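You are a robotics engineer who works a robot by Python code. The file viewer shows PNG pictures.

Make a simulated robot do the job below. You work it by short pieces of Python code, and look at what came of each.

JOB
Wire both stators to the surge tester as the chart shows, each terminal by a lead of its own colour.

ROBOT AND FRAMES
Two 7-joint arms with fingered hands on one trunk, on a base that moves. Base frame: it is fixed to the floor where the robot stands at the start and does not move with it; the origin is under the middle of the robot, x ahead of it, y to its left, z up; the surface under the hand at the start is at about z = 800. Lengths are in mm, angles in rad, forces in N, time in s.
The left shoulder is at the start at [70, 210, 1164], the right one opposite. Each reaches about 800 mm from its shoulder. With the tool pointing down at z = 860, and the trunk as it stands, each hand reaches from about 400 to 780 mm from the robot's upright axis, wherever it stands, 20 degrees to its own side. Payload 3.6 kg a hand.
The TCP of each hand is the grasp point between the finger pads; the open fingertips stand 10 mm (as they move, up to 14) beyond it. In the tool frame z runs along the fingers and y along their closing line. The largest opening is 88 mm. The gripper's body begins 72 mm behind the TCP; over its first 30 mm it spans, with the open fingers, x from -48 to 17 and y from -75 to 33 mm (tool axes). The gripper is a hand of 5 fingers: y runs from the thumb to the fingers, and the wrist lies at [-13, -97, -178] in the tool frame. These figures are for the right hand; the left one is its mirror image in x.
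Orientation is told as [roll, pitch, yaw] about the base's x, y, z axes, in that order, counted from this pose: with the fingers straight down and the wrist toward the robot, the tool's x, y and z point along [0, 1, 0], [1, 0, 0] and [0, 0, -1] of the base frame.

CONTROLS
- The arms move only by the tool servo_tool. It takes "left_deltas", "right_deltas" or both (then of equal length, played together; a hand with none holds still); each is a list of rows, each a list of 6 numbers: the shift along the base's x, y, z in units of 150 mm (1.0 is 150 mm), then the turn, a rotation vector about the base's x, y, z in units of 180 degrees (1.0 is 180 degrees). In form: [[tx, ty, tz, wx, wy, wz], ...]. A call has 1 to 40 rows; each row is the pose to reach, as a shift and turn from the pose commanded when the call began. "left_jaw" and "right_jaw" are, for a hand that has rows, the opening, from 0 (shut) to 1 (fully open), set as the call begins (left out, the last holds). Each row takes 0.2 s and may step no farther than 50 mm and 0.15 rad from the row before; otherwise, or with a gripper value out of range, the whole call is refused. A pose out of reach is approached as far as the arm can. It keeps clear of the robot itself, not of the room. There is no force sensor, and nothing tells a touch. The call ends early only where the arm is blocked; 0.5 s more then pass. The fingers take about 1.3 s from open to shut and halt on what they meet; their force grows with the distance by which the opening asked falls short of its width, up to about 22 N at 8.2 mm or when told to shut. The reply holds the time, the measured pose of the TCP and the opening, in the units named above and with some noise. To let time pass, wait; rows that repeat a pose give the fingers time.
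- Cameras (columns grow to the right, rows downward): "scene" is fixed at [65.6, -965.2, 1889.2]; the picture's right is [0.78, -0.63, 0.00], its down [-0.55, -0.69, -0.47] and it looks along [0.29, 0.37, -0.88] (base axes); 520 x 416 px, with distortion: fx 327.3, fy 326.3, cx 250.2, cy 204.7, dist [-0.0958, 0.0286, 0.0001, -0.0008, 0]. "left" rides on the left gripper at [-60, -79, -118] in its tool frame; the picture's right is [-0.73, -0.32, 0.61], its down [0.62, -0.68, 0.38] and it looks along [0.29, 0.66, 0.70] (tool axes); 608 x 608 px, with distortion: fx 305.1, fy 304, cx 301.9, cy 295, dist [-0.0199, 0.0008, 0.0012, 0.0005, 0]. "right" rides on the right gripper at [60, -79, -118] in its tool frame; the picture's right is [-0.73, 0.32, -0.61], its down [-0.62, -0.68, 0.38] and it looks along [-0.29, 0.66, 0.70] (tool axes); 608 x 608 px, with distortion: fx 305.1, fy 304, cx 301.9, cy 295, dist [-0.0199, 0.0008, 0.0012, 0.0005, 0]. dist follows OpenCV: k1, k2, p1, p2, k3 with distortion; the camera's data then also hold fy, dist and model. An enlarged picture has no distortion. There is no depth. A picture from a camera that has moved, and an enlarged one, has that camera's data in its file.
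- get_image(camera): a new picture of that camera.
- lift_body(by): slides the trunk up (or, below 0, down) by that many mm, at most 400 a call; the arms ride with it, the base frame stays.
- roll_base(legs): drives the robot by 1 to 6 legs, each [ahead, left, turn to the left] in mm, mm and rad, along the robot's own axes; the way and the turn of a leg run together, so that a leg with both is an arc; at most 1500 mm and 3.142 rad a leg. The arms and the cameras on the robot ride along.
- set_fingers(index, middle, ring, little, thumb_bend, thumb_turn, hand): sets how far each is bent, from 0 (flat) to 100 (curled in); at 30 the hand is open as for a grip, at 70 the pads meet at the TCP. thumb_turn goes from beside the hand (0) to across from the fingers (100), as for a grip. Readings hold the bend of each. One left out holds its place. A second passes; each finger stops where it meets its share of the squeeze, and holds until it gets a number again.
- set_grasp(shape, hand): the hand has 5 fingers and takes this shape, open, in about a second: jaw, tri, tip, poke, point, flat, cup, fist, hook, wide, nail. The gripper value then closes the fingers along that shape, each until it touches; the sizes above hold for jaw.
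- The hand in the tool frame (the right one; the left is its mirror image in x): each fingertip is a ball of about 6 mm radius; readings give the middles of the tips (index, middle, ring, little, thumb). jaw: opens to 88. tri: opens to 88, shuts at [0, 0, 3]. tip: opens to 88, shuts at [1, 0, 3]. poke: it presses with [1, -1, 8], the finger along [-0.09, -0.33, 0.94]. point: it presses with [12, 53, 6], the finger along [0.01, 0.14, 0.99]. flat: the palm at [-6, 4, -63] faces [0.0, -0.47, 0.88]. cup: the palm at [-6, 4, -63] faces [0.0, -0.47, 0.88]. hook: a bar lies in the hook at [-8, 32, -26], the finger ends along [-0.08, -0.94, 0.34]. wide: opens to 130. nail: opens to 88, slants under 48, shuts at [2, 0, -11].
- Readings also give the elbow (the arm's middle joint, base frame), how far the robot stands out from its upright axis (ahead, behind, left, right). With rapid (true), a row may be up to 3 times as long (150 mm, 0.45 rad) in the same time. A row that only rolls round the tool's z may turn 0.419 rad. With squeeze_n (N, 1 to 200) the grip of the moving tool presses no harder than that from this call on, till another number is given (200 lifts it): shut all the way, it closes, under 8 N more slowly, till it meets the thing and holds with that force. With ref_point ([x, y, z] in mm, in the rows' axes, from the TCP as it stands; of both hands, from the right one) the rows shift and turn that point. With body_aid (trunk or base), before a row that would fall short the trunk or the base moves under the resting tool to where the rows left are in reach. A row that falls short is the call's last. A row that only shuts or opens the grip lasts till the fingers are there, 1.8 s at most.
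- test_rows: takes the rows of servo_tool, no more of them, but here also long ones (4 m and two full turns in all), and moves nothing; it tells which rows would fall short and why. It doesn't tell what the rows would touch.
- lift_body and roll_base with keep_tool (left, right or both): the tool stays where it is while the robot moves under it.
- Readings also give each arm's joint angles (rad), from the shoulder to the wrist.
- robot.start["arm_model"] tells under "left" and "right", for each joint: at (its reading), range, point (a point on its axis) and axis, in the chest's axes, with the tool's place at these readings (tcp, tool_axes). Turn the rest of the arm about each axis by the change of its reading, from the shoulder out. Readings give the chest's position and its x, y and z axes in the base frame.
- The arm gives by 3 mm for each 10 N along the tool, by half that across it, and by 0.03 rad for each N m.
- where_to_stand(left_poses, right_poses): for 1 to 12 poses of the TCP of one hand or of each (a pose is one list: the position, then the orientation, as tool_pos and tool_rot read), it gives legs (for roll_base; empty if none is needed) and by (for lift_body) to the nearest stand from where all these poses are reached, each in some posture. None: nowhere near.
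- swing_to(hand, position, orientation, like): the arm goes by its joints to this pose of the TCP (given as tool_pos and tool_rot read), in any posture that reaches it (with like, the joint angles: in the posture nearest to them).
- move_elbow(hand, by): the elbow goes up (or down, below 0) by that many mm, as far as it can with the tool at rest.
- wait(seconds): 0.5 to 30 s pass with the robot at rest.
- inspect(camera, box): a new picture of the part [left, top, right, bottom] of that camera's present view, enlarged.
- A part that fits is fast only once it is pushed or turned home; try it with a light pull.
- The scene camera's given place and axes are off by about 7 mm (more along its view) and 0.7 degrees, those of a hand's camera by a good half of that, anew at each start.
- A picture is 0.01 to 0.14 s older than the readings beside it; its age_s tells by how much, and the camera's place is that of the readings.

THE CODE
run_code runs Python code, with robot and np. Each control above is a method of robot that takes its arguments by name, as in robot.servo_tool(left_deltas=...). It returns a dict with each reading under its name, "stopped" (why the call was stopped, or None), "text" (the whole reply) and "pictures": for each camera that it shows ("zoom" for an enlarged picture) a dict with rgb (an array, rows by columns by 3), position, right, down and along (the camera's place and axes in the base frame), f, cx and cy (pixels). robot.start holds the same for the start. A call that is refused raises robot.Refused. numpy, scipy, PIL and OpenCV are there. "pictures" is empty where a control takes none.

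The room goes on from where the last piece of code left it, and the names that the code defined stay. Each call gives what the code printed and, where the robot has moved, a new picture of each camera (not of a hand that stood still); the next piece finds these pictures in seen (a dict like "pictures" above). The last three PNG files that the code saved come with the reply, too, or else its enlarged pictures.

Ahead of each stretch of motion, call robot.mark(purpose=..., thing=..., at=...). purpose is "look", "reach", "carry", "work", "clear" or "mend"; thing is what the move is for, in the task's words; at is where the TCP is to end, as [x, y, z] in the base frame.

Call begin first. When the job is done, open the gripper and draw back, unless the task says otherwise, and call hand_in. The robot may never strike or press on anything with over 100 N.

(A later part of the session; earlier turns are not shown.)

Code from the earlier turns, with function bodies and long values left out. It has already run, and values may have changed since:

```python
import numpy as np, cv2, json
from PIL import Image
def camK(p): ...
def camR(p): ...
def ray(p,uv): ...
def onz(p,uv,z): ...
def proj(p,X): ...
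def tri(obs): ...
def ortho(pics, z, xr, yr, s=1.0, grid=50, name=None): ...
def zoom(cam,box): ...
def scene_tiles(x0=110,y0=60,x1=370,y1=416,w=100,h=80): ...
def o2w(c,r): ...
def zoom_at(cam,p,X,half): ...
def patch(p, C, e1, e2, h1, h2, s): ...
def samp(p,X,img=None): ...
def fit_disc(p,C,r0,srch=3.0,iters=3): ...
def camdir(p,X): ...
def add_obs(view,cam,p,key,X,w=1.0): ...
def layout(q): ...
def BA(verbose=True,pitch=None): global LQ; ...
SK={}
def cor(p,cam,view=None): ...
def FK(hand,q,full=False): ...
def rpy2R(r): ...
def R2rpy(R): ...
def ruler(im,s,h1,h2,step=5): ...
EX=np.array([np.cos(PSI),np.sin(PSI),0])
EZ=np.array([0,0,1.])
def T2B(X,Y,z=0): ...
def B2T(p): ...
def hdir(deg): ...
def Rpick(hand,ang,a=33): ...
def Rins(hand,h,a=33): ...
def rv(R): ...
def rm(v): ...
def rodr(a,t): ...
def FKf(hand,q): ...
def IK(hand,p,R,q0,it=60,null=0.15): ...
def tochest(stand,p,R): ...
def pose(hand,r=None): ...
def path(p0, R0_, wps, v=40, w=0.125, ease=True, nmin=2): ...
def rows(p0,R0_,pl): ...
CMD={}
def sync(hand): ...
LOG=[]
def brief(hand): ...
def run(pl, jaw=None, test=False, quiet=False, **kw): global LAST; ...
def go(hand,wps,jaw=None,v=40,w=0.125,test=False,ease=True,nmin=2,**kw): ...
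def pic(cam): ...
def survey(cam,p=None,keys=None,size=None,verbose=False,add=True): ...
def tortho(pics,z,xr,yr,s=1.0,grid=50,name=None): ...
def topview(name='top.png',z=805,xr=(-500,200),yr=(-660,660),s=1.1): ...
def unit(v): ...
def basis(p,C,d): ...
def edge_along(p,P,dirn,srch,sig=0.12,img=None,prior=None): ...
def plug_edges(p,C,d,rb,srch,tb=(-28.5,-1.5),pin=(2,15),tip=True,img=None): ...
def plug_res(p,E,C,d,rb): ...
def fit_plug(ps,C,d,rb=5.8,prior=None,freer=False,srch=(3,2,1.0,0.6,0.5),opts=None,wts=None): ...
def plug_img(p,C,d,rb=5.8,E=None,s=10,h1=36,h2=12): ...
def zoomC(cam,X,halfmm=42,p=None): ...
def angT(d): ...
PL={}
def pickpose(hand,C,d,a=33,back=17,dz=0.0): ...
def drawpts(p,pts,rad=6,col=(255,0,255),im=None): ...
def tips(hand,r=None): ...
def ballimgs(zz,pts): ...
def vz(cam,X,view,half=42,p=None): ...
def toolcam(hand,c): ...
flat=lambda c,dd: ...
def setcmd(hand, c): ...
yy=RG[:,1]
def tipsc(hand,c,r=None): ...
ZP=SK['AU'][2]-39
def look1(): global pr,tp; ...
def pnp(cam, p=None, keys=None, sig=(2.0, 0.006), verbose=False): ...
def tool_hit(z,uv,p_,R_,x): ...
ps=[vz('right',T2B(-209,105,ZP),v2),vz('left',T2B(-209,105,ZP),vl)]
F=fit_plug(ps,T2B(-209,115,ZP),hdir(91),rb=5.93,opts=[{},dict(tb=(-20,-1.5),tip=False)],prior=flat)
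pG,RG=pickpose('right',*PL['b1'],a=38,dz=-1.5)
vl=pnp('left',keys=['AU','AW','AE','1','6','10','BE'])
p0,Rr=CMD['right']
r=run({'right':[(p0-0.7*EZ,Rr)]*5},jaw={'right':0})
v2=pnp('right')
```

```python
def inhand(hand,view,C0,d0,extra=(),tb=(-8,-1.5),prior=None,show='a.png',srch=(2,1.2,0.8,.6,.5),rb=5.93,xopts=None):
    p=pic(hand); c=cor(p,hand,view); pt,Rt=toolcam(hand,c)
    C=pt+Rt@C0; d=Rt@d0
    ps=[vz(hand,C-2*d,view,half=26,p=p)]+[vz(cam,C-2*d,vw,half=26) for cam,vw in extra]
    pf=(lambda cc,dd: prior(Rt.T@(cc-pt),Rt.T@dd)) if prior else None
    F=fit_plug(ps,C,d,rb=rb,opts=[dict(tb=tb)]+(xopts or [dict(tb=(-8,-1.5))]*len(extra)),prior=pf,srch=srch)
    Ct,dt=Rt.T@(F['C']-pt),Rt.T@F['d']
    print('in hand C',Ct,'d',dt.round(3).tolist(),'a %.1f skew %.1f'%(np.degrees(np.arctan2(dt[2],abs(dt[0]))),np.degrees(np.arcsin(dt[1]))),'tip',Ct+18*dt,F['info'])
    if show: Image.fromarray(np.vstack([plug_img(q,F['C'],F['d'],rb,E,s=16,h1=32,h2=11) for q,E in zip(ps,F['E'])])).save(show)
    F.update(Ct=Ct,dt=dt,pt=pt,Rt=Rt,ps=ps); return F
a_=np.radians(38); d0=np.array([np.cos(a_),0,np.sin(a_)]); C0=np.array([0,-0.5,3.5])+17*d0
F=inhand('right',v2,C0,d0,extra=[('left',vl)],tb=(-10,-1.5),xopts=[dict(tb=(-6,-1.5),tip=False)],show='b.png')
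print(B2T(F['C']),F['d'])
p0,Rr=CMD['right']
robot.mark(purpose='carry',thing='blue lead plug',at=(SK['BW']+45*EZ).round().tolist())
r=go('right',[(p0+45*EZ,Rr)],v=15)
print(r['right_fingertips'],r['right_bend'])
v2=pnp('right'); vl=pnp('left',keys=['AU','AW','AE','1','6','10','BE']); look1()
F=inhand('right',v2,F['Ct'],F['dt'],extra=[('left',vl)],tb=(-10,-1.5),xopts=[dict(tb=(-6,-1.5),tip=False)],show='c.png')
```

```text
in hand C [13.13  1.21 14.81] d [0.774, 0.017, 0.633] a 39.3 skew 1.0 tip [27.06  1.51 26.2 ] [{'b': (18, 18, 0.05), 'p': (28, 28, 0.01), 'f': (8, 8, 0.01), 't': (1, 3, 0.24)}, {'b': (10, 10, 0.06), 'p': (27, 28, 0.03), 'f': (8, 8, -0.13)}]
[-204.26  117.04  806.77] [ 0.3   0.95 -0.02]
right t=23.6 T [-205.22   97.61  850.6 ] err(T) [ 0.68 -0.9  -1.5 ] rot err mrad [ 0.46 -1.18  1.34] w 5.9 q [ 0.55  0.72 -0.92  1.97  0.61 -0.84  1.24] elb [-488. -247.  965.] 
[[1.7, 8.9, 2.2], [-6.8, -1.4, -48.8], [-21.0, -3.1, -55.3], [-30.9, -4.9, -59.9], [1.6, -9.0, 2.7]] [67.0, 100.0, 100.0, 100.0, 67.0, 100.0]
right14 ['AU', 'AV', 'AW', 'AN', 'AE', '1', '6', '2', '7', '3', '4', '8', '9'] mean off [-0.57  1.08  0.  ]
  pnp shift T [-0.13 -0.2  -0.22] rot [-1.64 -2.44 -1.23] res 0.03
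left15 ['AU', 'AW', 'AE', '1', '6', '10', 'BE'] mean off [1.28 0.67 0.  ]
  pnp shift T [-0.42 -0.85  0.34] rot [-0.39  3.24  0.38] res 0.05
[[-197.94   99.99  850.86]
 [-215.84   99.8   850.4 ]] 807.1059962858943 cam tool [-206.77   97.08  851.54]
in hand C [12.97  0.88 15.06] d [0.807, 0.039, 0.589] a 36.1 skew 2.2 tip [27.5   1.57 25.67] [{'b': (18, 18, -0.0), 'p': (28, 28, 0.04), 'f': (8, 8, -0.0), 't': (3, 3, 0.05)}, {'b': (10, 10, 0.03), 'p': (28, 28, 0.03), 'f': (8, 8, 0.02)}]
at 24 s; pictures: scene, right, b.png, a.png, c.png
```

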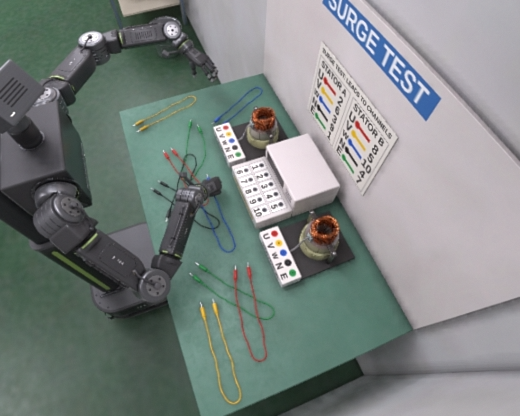

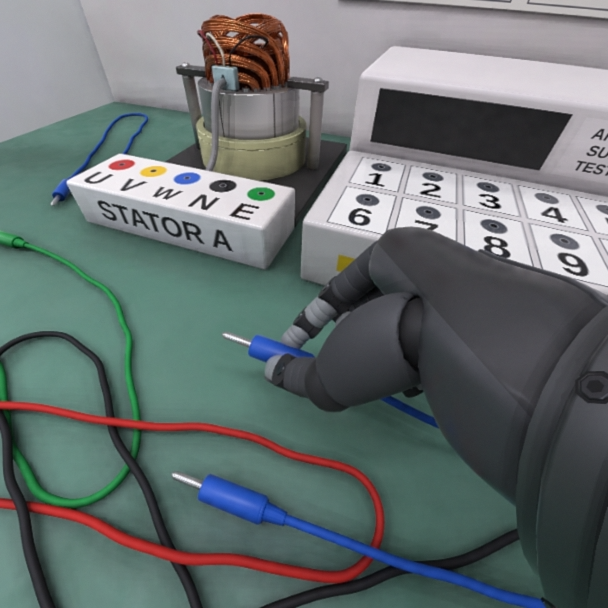

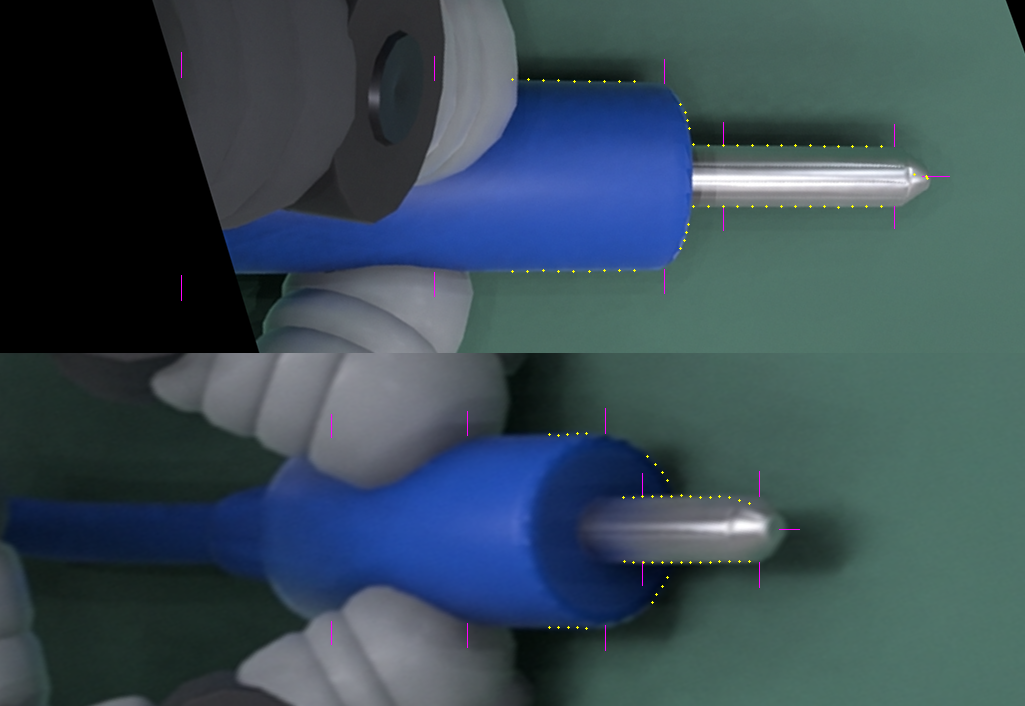

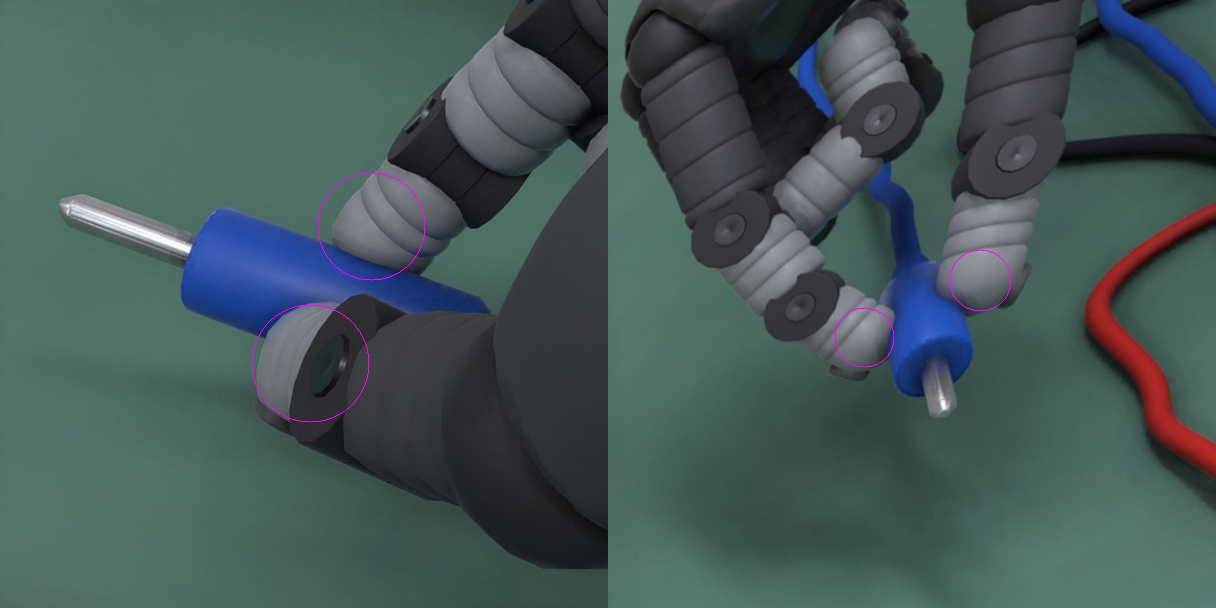

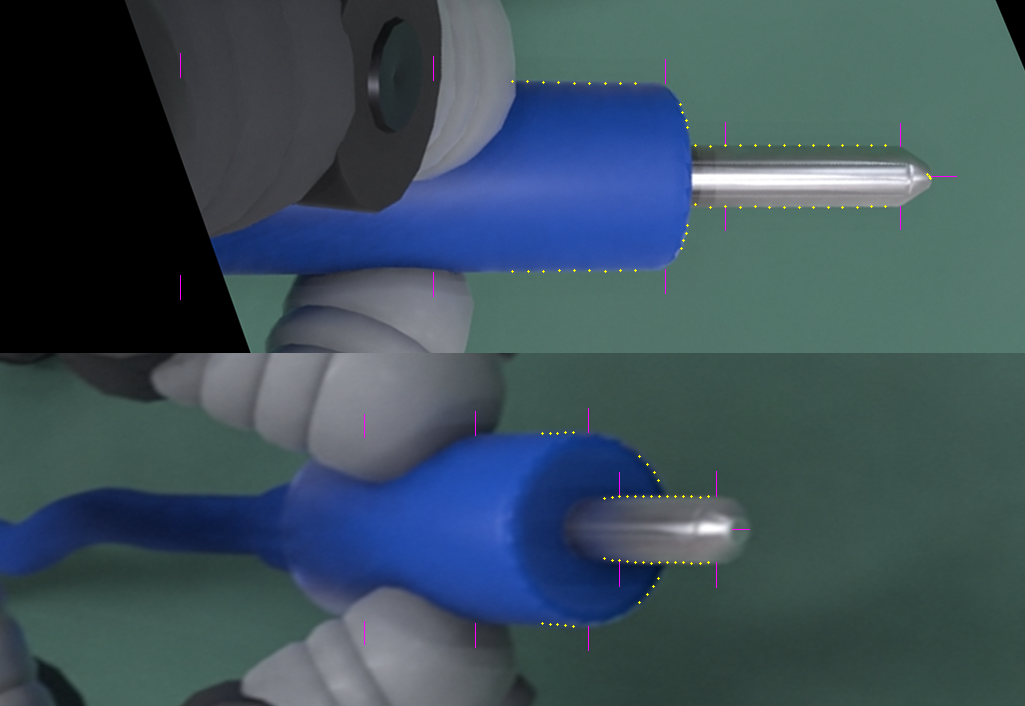

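```python
def inspose(hand,Ct,dt,sock,h,gap):
    # tool pose that puts the pin upright with its tip gap mm over the socket
    a=np.degrees(np.arctan2(dt[2],abs(dt[0]))); R=Rins(hand,h,a)
    dw=R@dt; ax=np.cross(dw,-EZ); R=rm(ax/np.linalg.norm(ax)*np.arcsin(np.linalg.norm(ax)))@R if np.linalg.norm(ax)>1e-9 else R
    return np.array(sock)+gap*EZ-R@(Ct+18*dt),R
def slerp(Ra,Rb,t): return rm(t*rv(Rb@Ra.T))@Ra
setcmd('right',cor(pic('right'),'right',v2))
pH,RH=inspose('right',F['Ct'],F['dt'],SK['BW'],-60,14)
p0,Rr=CMD['right']; print(B2T(pH),np.degrees(np.linalg.norm(rv(RH@Rr.T))))
wps=[(T2B(-200,-20,895),slerp(Rr,RH,.35)),(T2B(-165,-210,915),slerp(Rr,RH,.85)),(pH+8*EZ-25*EX,RH),(pH,RH)]
if go('right',wps,v=32,test=True):
    robot.mark(purpose='carry',thing='blue lead plug to stator B terminal W',at=pH.round().tolist())
    r=go('right',wps,v=32); print(r['right_fingertips'])
    z=zoom('scene',[230,205,320,277]); Image.fromarray(z['rgb']).resize((1040,832),Image.LANCZOS).save('b.png')
```

```text
[ -64.59 -260.27  897.48] 95.91824967787065
17 rows: every row is in reach
right t=28.5 T [ -62.16 -259.31  895.1 ] err(T) [ 2.43  0.96 -2.38] rot err mrad [ 3.1  -5.07  1.31] w 0.0 q [ 0.93  1.01 -1.15  1.59  0.24 -0.87  0.1 ] elb [-478. -310. 1061.] 
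[[2.7, -6.9, -0.4], [-6.9, -2.6, -44.0], [-20.6, -6.5, -50.3], [-30.0, -5.8, -55.3], [-5.3, 2.8, 0.4]]
at 29 s; pictures: scene, right, b.png
```

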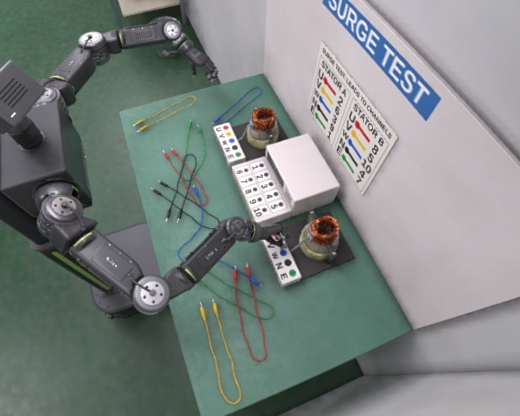

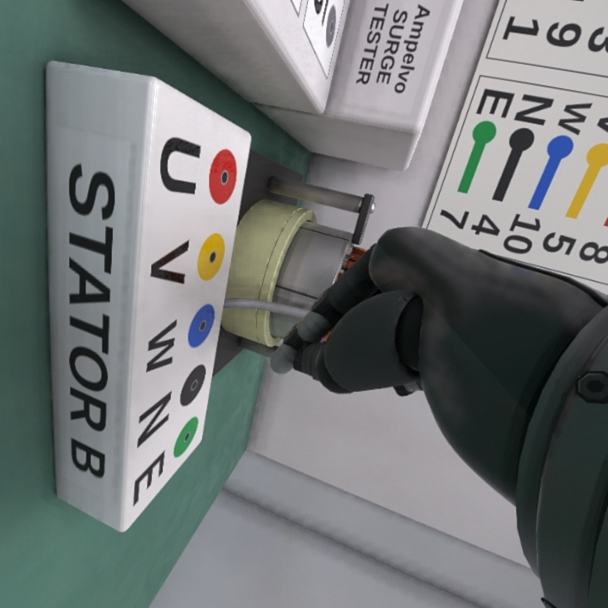

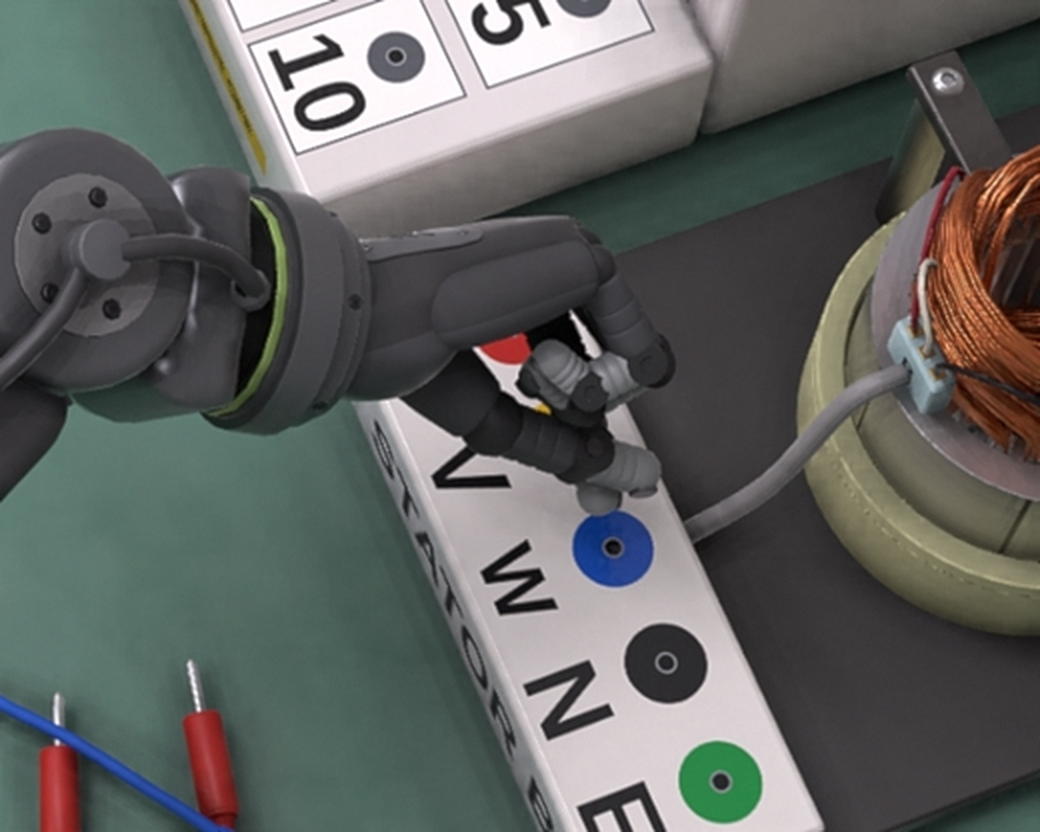

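```python
o=topview(z=805,xr=(-500,50),yr=(-520,420),s=1.5)
z=zoom('left',[440,0,608,168]); Image.fromarray(z['rgb']).save('b.png')
for l in LOG[-3:]: print(l['time_s'],l['right_bend'],l['right_fingertips'])
```

```text
22.1 [66.0, 98.0, 99.0, 100.0, 68.0, 100.0] [[1.7, 8.9, 2.2], [-7.0, -2.8, -46.4], [-20.3, -6.1, -51.1], [-29.3, -5.9, -57.6], [2.0, -8.0, 1.8]]
23.6 [67.0, 100.0, 100.0, 100.0, 67.0, 100.0] [[1.7, 8.9, 2.2], [-6.8, -1.4, -48.8], [-21.0, -3.1, -55.3], [-30.9, -4.9, -59.9], [1.6, -9.0, 2.7]]
28.5 [74.0, 96.0, 98.0, 99.0, 71.0, 100.0] [[2.7, -6.9, -0.4], [-6.9, -2.6, -44.0], [-20.6, -6.5, -50.3], [-30.0, -5.8, -55.3], [-5.3, 2.8, 0.4]]
at 29 s; pictures: top.png, b.png
```

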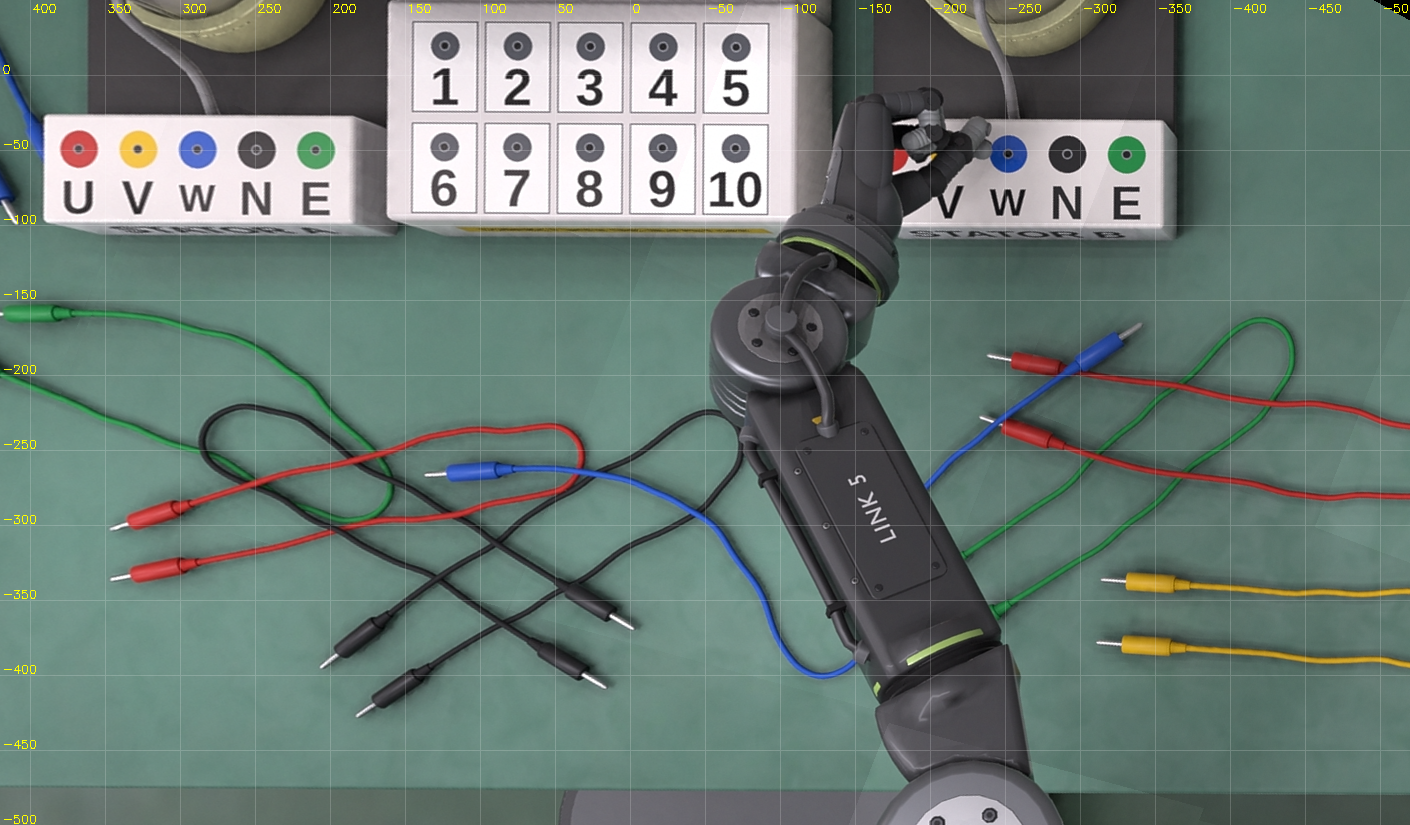

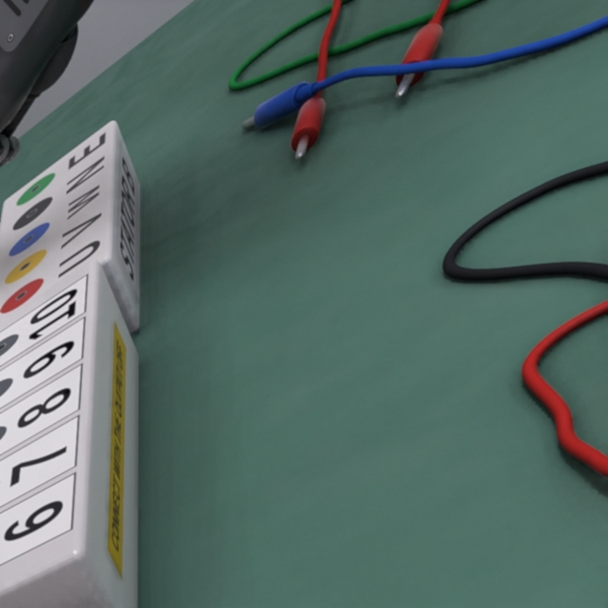

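```python
vb=survey('right'); s=BA(pitch=38); ZP=SK['AU'][2]-39
robot.mark(purpose='mend',thing='blue lead, other plug',at=T2B(-264,105,850).round().tolist())
LAST=robot.set_grasp(shape='nail',hand='right'); print(LAST['right_fingertips'],LAST['right_bend'])
zs=zoomC('scene',T2B(-264,112,ZP))
F=fit_plug([zs],T2B(-264.5,122,ZP),hdir(92),rb=5.9,prior=flat,srch=(4,3,2,1,.6,.5)); print(B2T(F['C']),angT(F['d']),F['info'])
PL['b2']=(F['C'],F['d'])
setcmd('right',cor(pic('right'),'right',vb))
PIN=np.array([1.0,-0.5,-5.0])
pG,RG=pickpose('right',*PL['b2'],a=32)
p0,Rr=CMD['right']
wps=[(p0-60*EX+15*EZ,slerp(Rr,RG,0.1)),(T2B(-235,10,880),slerp(Rr,RG,0.85)),(pG+30*EZ,RG)]
if go('right',wps,test=True):
    r=go('right',wps,jaw=22); print(r['right_fingertips'],r['right_bend'])
    v2=pnp('right'); vl=pnp('left',keys=['AU','AW','AE','1','6','10','BE']); look1()
```

```text
right16 ['5', 'BU', 'BV', 'BW', 'BN', 'BE'] mean off [2.35 0.17 0.  ]
psi -18.18 [ 558.98 -257.59  845.93  537.68 -524.38  860.92  396.64 -751.75   38.     46.     63.96] sd [0.81 0.54 0.66 0.88 0.53 0.66 1.   0.53 0.01 0.02 0.05]
res rms 0.056 max 0.2
scene [  1.78   0.76 -12.2 ] [ 5.26 10.85  8.14] sd [2.3  1.76 1.08] [1.36 1.82 1.43]
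right [ 2.46 -0.21  0.02] [-3.64  8.19  6.3 ] sd [0.59 0.68 0.87] [0.97 0.95 0.97]
left [ 1.39 -2.37  0.09] [ 1.6   2.73 -6.71] sd [0.77 0.67 0.88] [1.3  1.36 1.21]
view rms 0.45 0.68
[[0.0, 44.7, 3.2], [-6.5, -2.6, -40.3], [-21.2, -6.2, -47.2], [-31.1, -5.9, -54.5], [-1.0, -44.4, 3.0]] [33.0, 93.0, 95.0, 99.0, 35.0, 100.0]
[-265.59  118.71  806.93] 94.02810219026354 [{'b': (56, 56, -0.02), 'p': (25, 27, -0.23), 'f': (8, 8, 0.02), 't': (2, 3, -0.25)}]
16 rows: every row is in reach
right t=33.4 T [-262.31  106.2   833.3 ] err(T) [1.71 2.61 1.12] rot err mrad [-2.66 -4.49 -1.33] w 21.7 q [ 0.5   0.76 -1.01  2.14  0.44 -0.95  1.33] elb [-502. -259.  962.] 
[[2.0, 16.8, -9.8], [-6.5, -2.6, -40.3], [-21.9, -6.2, -46.0], [-29.3, -7.3, -52.2], [1.7, -18.3, -11.7]] [71.0, 93.0, 95.0, 96.0, 50.0, 100.0]
right17 ['AU', 'AV', 'AW', 'AN', 'AE', '1', '6', '2', '7', '3', '8', '4', '9'] mean off [ 0.39 -0.8   0.  ]
  pnp shift T [-0.29  0.47  0.02] rot [ 0.7   0.44 -0.01] res 0.04
left18 ['AU', 'AW', 'AE', '1', '6', '10', 'BE'] mean off [0.46 1.04 0.  ]
  pnp shift T [ 0.11 -1.41  0.28] rot [0.31 1.29 0.25] res 0.05
[[-246.56  103.46  844.95]
 [-281.49   99.75  846.3 ]] 806.9283820647541 cam tool [-263.54  105.76  835.52]
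at 33 s; pictures: scene, right, a.png
```

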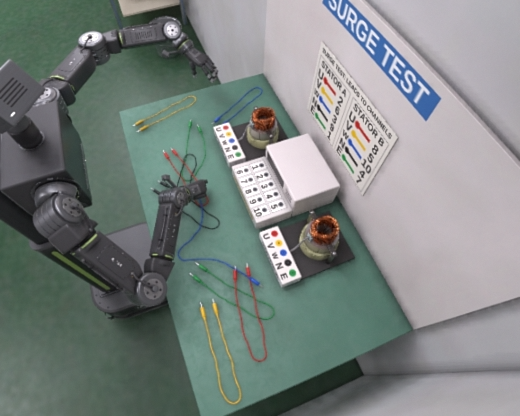

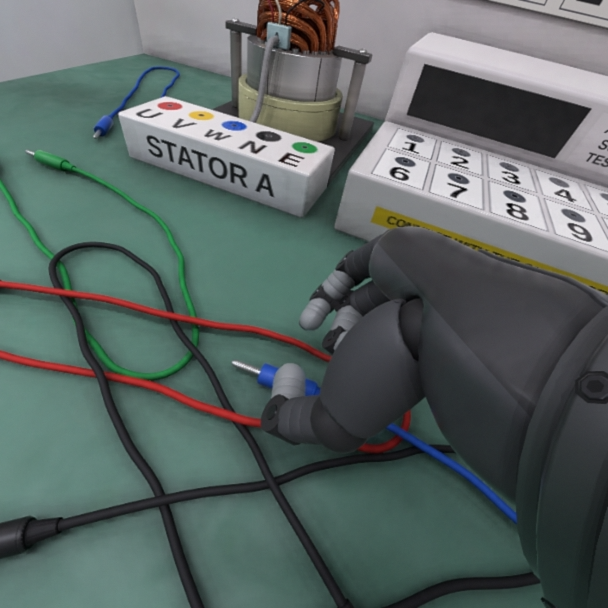

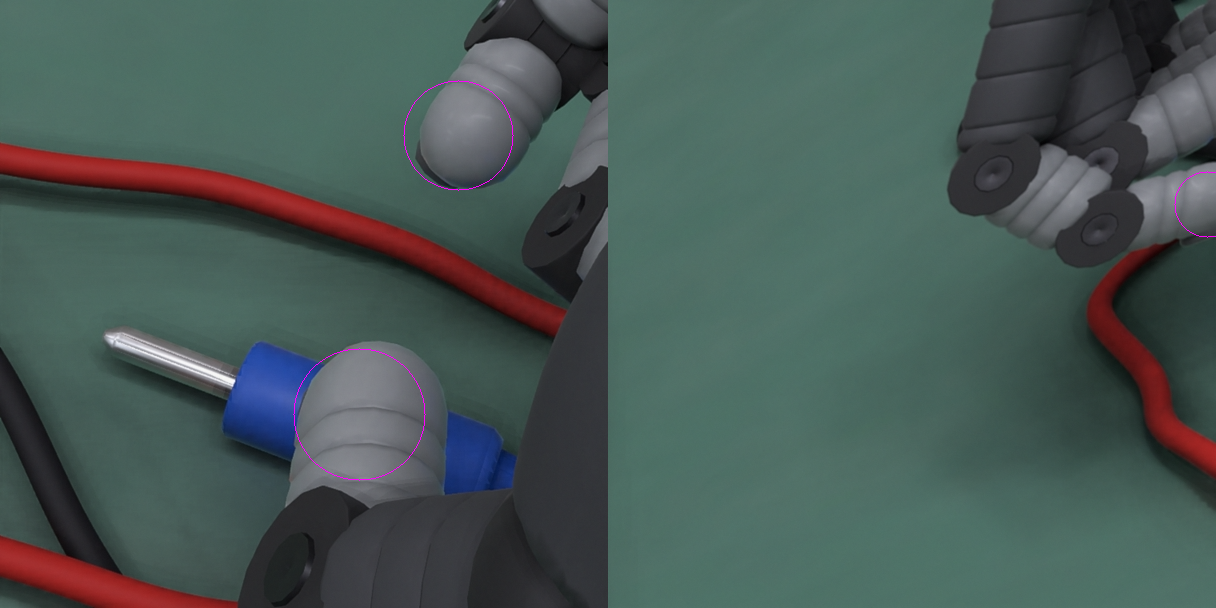

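```python
F=fit_plug([vz('right',PL['b2'][0],v2)],*PL['b2'],rb=5.93,opts=[dict(tb=(-5,-1.5))],prior=flat,srch=(2,1.2,1,.6,.5)); print(B2T(F['C']),angT(F['d']),F['info'])
Image.fromarray(plug_img(vz('right',PL['b2'][0],v2),F['C'],F['d'],5.93,F['E'][0])).save('b.png')
PL['b2']=(F['C'],PL['b2'][1])
robot.mark(purpose='reach',thing='blue lead, other plug',at=(F['C']-17*F['d']).round().tolist())
LAST=robot.set_grasp(shape='tip',hand='right')
setcmd('right',cor(pic('right'),'right',v2))
PIN=np.array([0.3,-0.3,2.6])
pG,RG=pickpose('right',*PL['b2'],a=38,dz=-1.5); pG=pG+1.0*RG[:,1]
p0,Rr=CMD['right']
r=run({'right':[(p0,Rr),(pG+23*EZ,slerp(Rr,RG,.5)),(pG+19*EZ,RG),(pG+14*EZ,RG),(pG+8*EZ,RG),(pG+3*EZ,RG),(pG,RG)]},jaw={'right':19/88})
print(r['right_fingertips'],r['right_bend'])
v2=pnp('right'); look1()
```

```text
[-265.53  118.53  806.93] 93.97329694995986 [{'b': (8, 8, 0.03), 'p': (28, 28, 0.04), 'f': (8, 8, 0.02), 't': (3, 3, -0.02)}]
right t=37.1 T [-261.19   98.16  809.1 ] err(T) [ 1.72 -1.67  1.79] rot err mrad [-1.9  -2.62  4.67] w 21.1 q [ 0.45  0.8  -1.02  2.05  0.47 -0.72  1.32] elb [-523. -269.  962.] 
[[0.5, 14.3, 3.0], [-7.3, -3.5, -38.6], [-21.9, -6.2, -46.0], [-29.3, -7.3, -52.2], [1.2, -16.0, 1.6]] [62.0, 93.0, 95.0, 96.0, 60.0, 100.0]
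right19 ['AU', 'AV', 'AW', 'AN', 'AE', '1', '6', '2', '7', '3', '8', '4'] mean off [-3.1   0.14  0.  ]
  pnp shift T [-1.35  0.57  1.38] rot [-2.    0.23  0.16] res 0.03
[[-248.7   102.7   808.23]
 [-278.89  100.05  809.69]] 806.9283820647541 cam tool [-262.79   99.36  810.25]
at 37 s; pictures: scene, right, b.png, a.png
```

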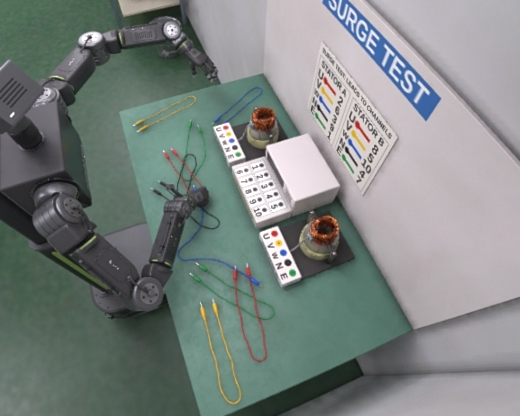

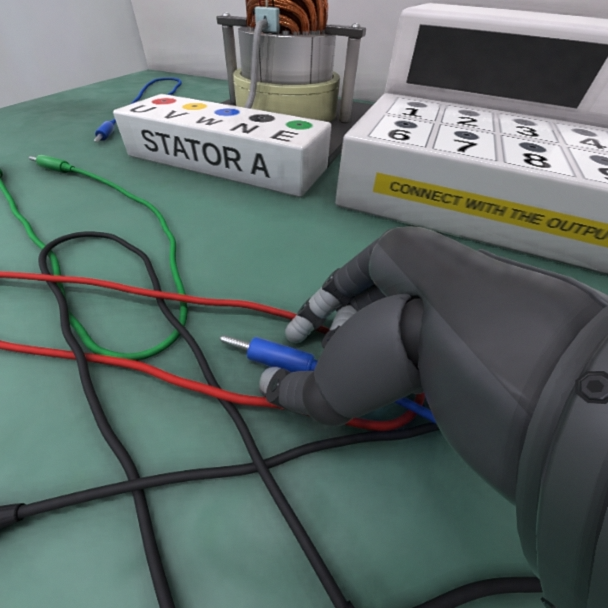

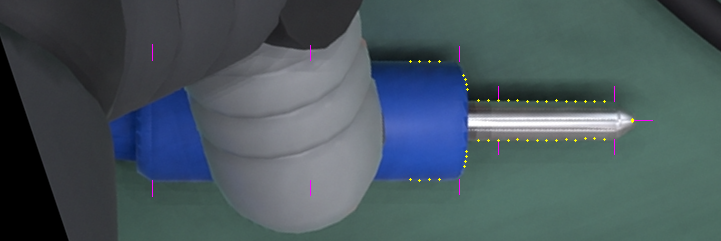

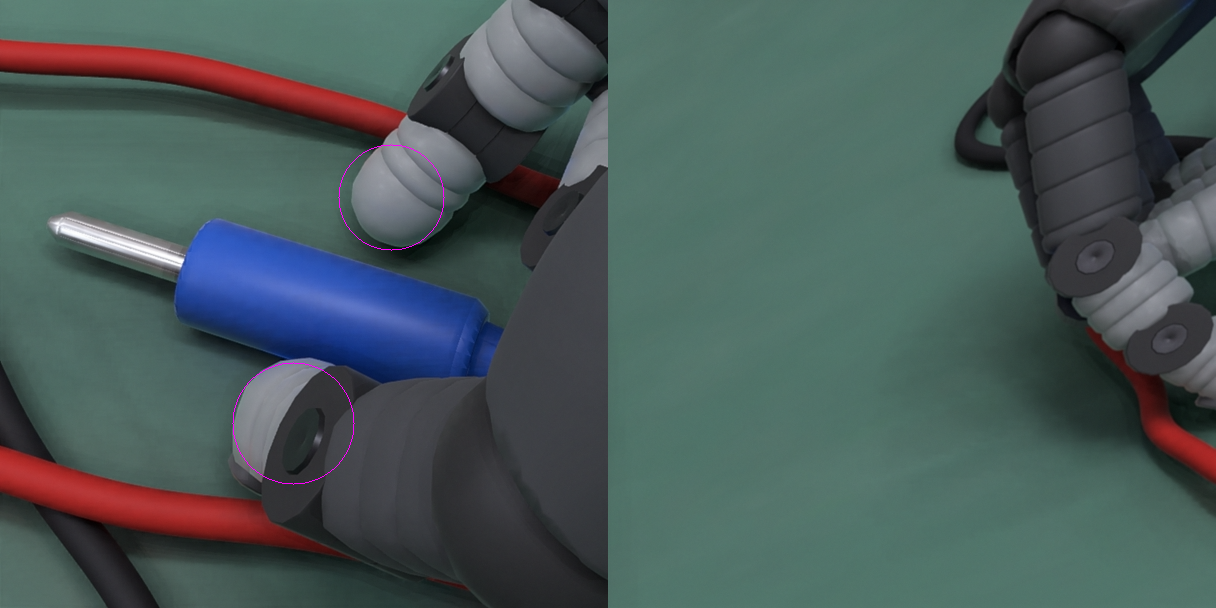

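```python
p0,Rr=CMD['right']
r=run({'right':[(p0-0.7*EZ,Rr)]*5},jaw={'right':0},squeeze_n=8)
print(r['right_fingertips'],r['right_bend'])
def lying(hand,view):
    pt,Rt=toolcam(hand,cor(pic(hand),hand,view))
    return lambda c,dd:np.array([(Rt@dd)[2]/0.02,((pt+Rt@(c-16*dd))[2]-ZP)/0.4])
v2=pnp('right')
F0=inhand('right',v2,C0,d0,tb=(-9,-1.5),prior=lying('right',v2),show=None)
z0=zoom('right',[210,290,340,420])['rgb']
robot.mark(purpose='carry',thing='blue lead plug to channel 10',at=(SK['10']+45*EZ).round().tolist())
r=go('right',[(p0+45*EZ,Rr)],v=12)
print(r['right_fingertips'],r['right_bend'])
v2=pnp('right')
ypri=lambda c,dd:np.array([((c-16*dd)[1]-0.3)/0.5,dd[1]/0.04])
F=inhand('right',v2,F0['Ct'],F0['dt'],tb=(-9,-1.5),prior=ypri,show='b.png')
z1=zoom('right',[210,290,340,420])['rgb']; Image.fromarray(np.hstack([z0,z1])).save('a.png')
```

```text
right t=38.8 T [-260.29   99.29  810.6 ] err(T) [ 2.62 -0.54  3.99] rot err mrad [-2.57 -9.67  7.67] w 5.9 q [ 0.45  0.8  -1.02  2.05  0.46 -0.72  1.33] elb [-518. -266.  963.] 
[[0.5, 9.7, 4.2], [-6.3, -2.9, -43.5], [-21.1, -6.1, -49.3], [-29.6, -7.6, -55.0], [1.0, -8.7, 2.0]] [65.0, 96.0, 98.0, 99.0, 68.0, 100.0]
right20 ['AU', 'AV', 'AW', 'AN', 'AE', '1', '6', '2', '7', '3', '8', '4'] mean off [ 1.09 -0.05  0.  ]
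  pnp shift T [ 0.86  0.27 -0.78] rot [-0.82 -0.85  0.01] res 0.03
in hand C [12.84  1.63 14.26] d [0.789, 0.05, 0.612] a 37.8 skew 2.8 tip [27.05  2.53 25.27] [{'b': (16, 16, 0.04), 'p': (24, 28, 0.01), 'f': (8, 8, 0.01), 't': (2, 3, -0.02)}]
right t=40.5 T [-261.69   98.73  850.9 ] err(T) [ 1.22 -1.1  -1.41] rot err mrad [-6.76 -1.44  3.66] w 7.6 q [ 0.5   0.83 -0.99  2.15  0.53 -0.83  1.34] elb [-511. -274.  973.] 
[[0.5, 9.7, 4.2], [-7.3, -2.6, -47.5], [-20.8, -5.4, -52.5], [-31.9, -5.6, -57.2], [0.7, -9.7, 2.7]] [65.0, 99.0, 100.0, 100.0, 67.0, 100.0]
right21 ['AU', 'AV', 'AW', 'AN', 'AE', '1', '6', '2', '7', '3', '8', '4', '9'] mean off [-2.64  0.67  0.  ]
  pnp shift T [ 0.46 -0.62  0.46] rot [ 2.35 -1.15 -0.16] res 0.05
in hand C [12.67  0.58 13.55] d [0.814, 0.022, 0.58] a 35.5 skew 1.3 tip [27.33  0.97 23.99] [{'b': (16, 16, -0.01), 'p': (27, 28, 0.04), 'f': (8, 8, 0.01), 't': (2, 3, -0.06)}]
at 40 s; pictures: scene, right, b.png, a.png
```

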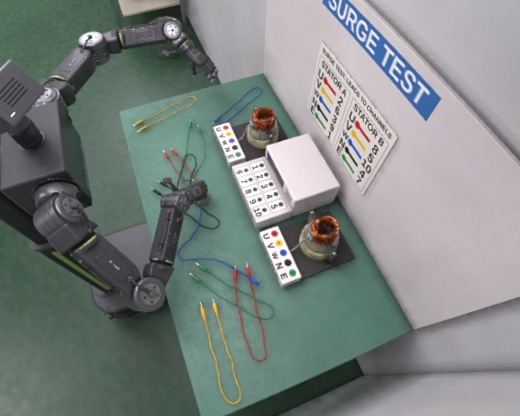

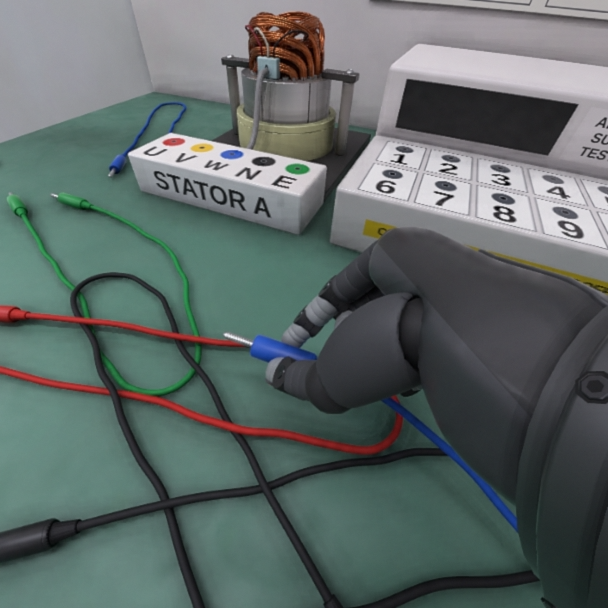

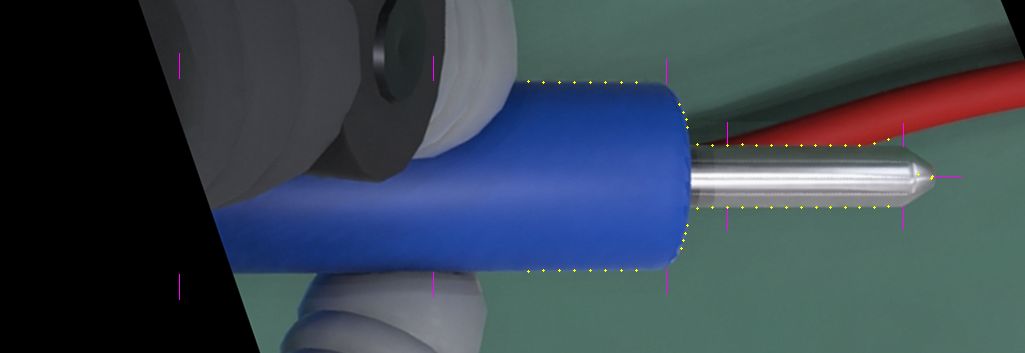

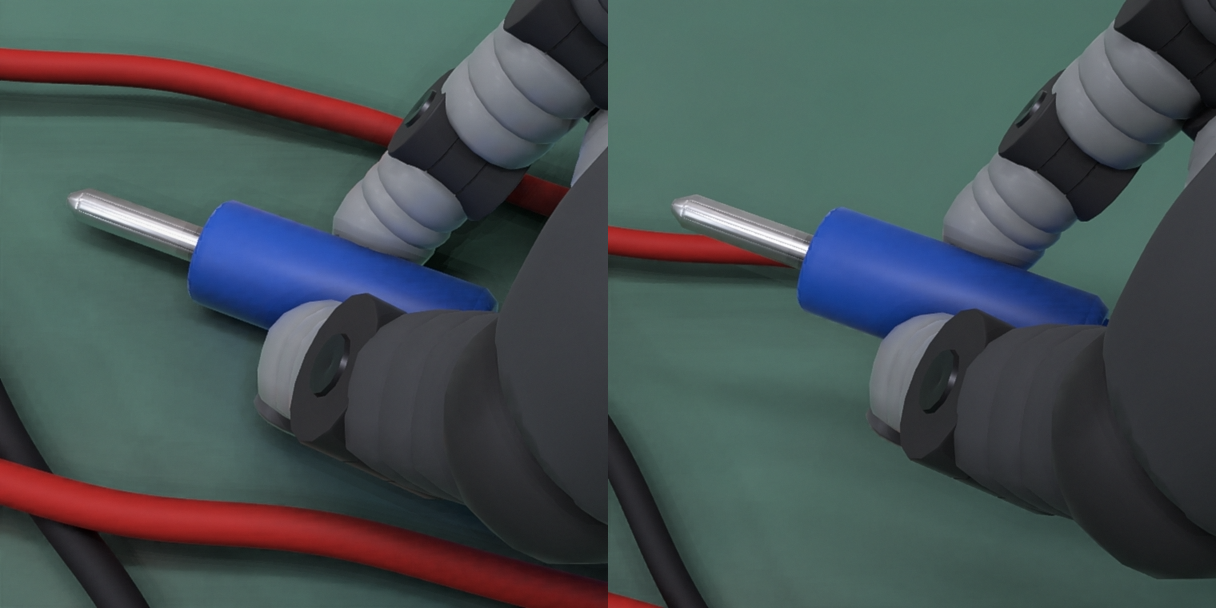

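```python
setcmd('right',cor(pic('right'),'right',v2))
pH,RH=inspose('right',F['Ct'],F['dt'],SK['10'],-50,14)
p0,Rr=CMD['right']
wps=[(T2B(-215,10,890),slerp(Rr,RH,.6)),(pH+4*EZ-70*EX,RH)]
if go('right',wps,v=32,test=True):
    r=go('right',wps,v=32); print(r['right_fingertips'],r['right_bend'])
    v2=pnp('right')
    F=inhand('right',v2,F['Ct'],F['dt'],tb=(-9,-1.5),prior=ypri,show='b.png')
    z2=zoom('right',[210,290,340,420])['rgb']; Image.fromarray(np.hstack([z1,z2])).save('a.png')
    z=zoom('scene',[190,170,290,250]); Image.fromarray(z['rgb']).resize((1040,832),Image.LANCZOS).save('c.png')
```

```text
16 rows: every row is in reach
right t=44.1 T [-134.37  -92.73  915.4 ] err(T) [ 0.66 -0.21  0.3 ] rot err mrad [ 3.52 -0.62  0.78] w 7.8 q [ 1.04  0.93 -1.39  2.05  0.1  -1.24  0.3 ] elb [-454. -294. 1066.] 
[[0.6, 9.5, 2.5], [-6.6, -3.2, -45.2], [-21.4, -4.4, -51.9], [-29.9, -5.1, -57.1], [0.7, -9.7, 2.7]] [66.0, 98.0, 99.0, 100.0, 66.0, 100.0]
right22 ['1', '7', '2', '8', '3', '4', '9', '5', '10', '6', 'BU', 'BV', 'BW', 'BE'] mean off [-2.21  1.57  0.  ]
  pnp shift T [ 0.85 -0.67  0.36] rot [-1.43 -0.7   1.68] res 0.02
in hand C [13.22  1.75 13.88] d [0.835, 0.074, 0.545] a 33.1 skew 4.3 tip [28.26  3.09 23.68] [{'b': (16, 16, -0.21), 'p': (26, 28, 0.0), 'f': (8, 8, 0.01), 't': (3, 3, 0.0)}]
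at 44 s; pictures: scene, right, b.png, a.png, c.png
```

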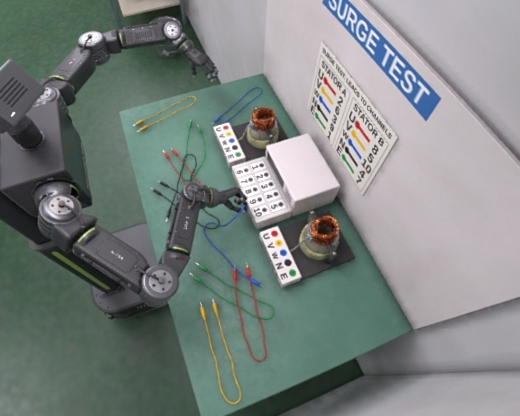

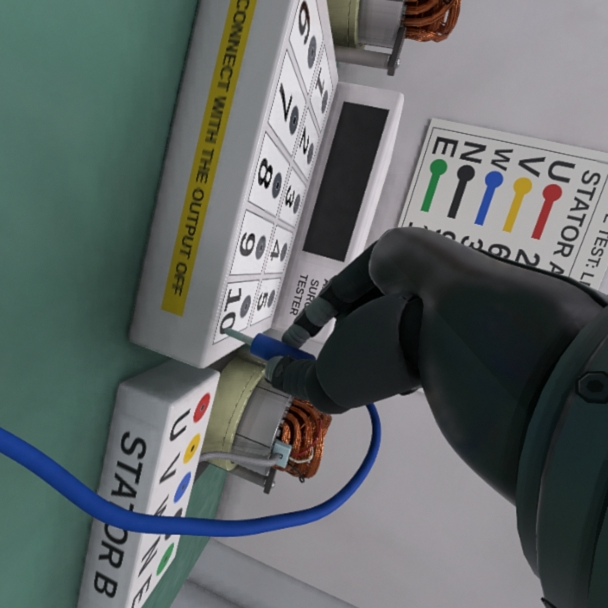

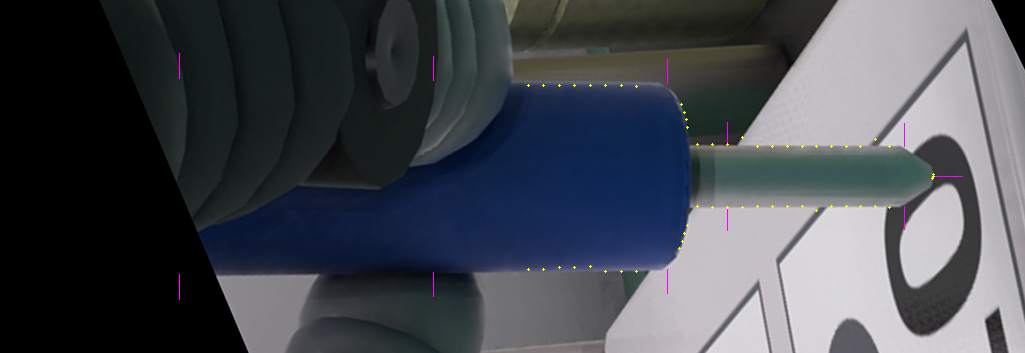

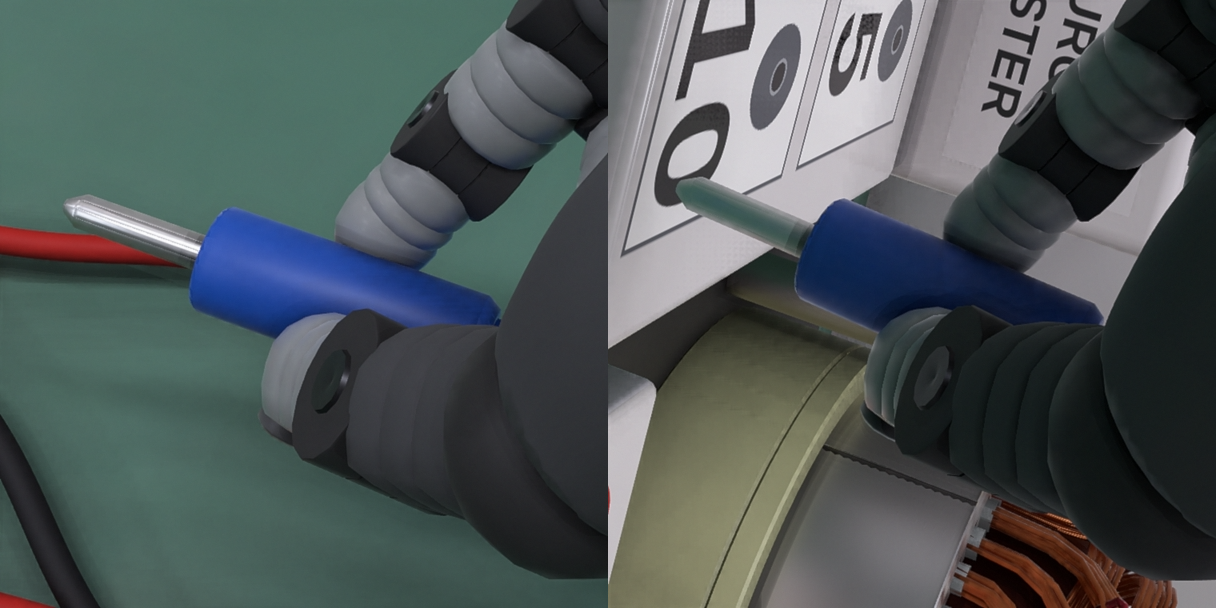

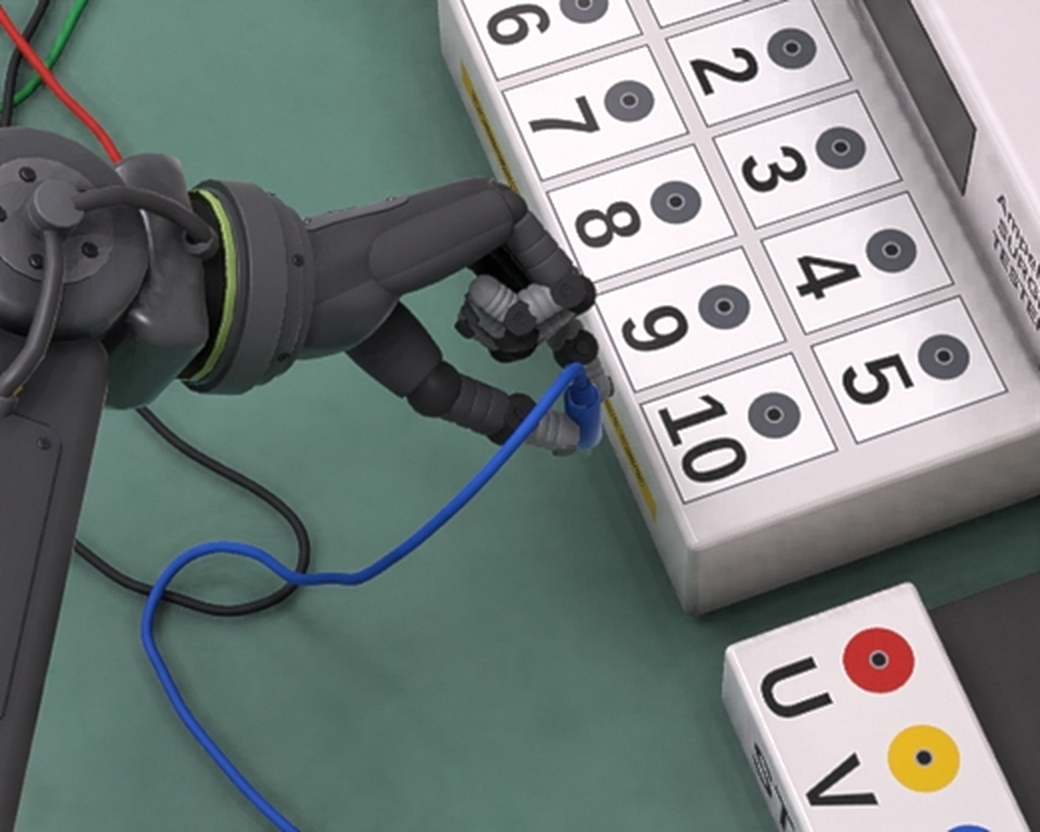

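```python
vl=pnp('left',keys=['AU','AW','AE','1','3','6','8','10','BE'])
F=inhand('right',v2,F['Ct'],F['dt'],extra=[('scene',None),('left',vl)],tb=(-9,-1.5),xopts=[dict(tb=(-9,-1.5),tip=False,pin=None),dict(tb=(-9,-1.5))],show='b.png',srch=(1.5,1.2,.8,.6,.5))
```

```text
left23 ['AU', 'AW', 'AE', '1', '3', '6', '8', '10', 'BE'] mean off [-0.53  3.31  0.  ]
  pnp shift T [ 0.6  -1.21  0.99] rot [-0.57  2.26  1.81] res 0.05
in hand C [12.95  1.86 14.14] d [0.819, 0.096, 0.566] a 34.6 skew 5.5 tip [27.69  3.59 24.33] [{'b': (8, 16, -0.2), 'p': (27, 28, 0.04), 'f': (8, 8, 0.02), 't': (0, 3, 0.4)}, {'b': (11, 11, 0.06), 'f': (3, 3, 0.1)}, {'b': (16, 16, -0.1), 'p': (23, 28, 0.0), 'f': (8, 8, -0.12), 't': (0, 3, 0.29)}]
at 44 s; pictures: b.png
```

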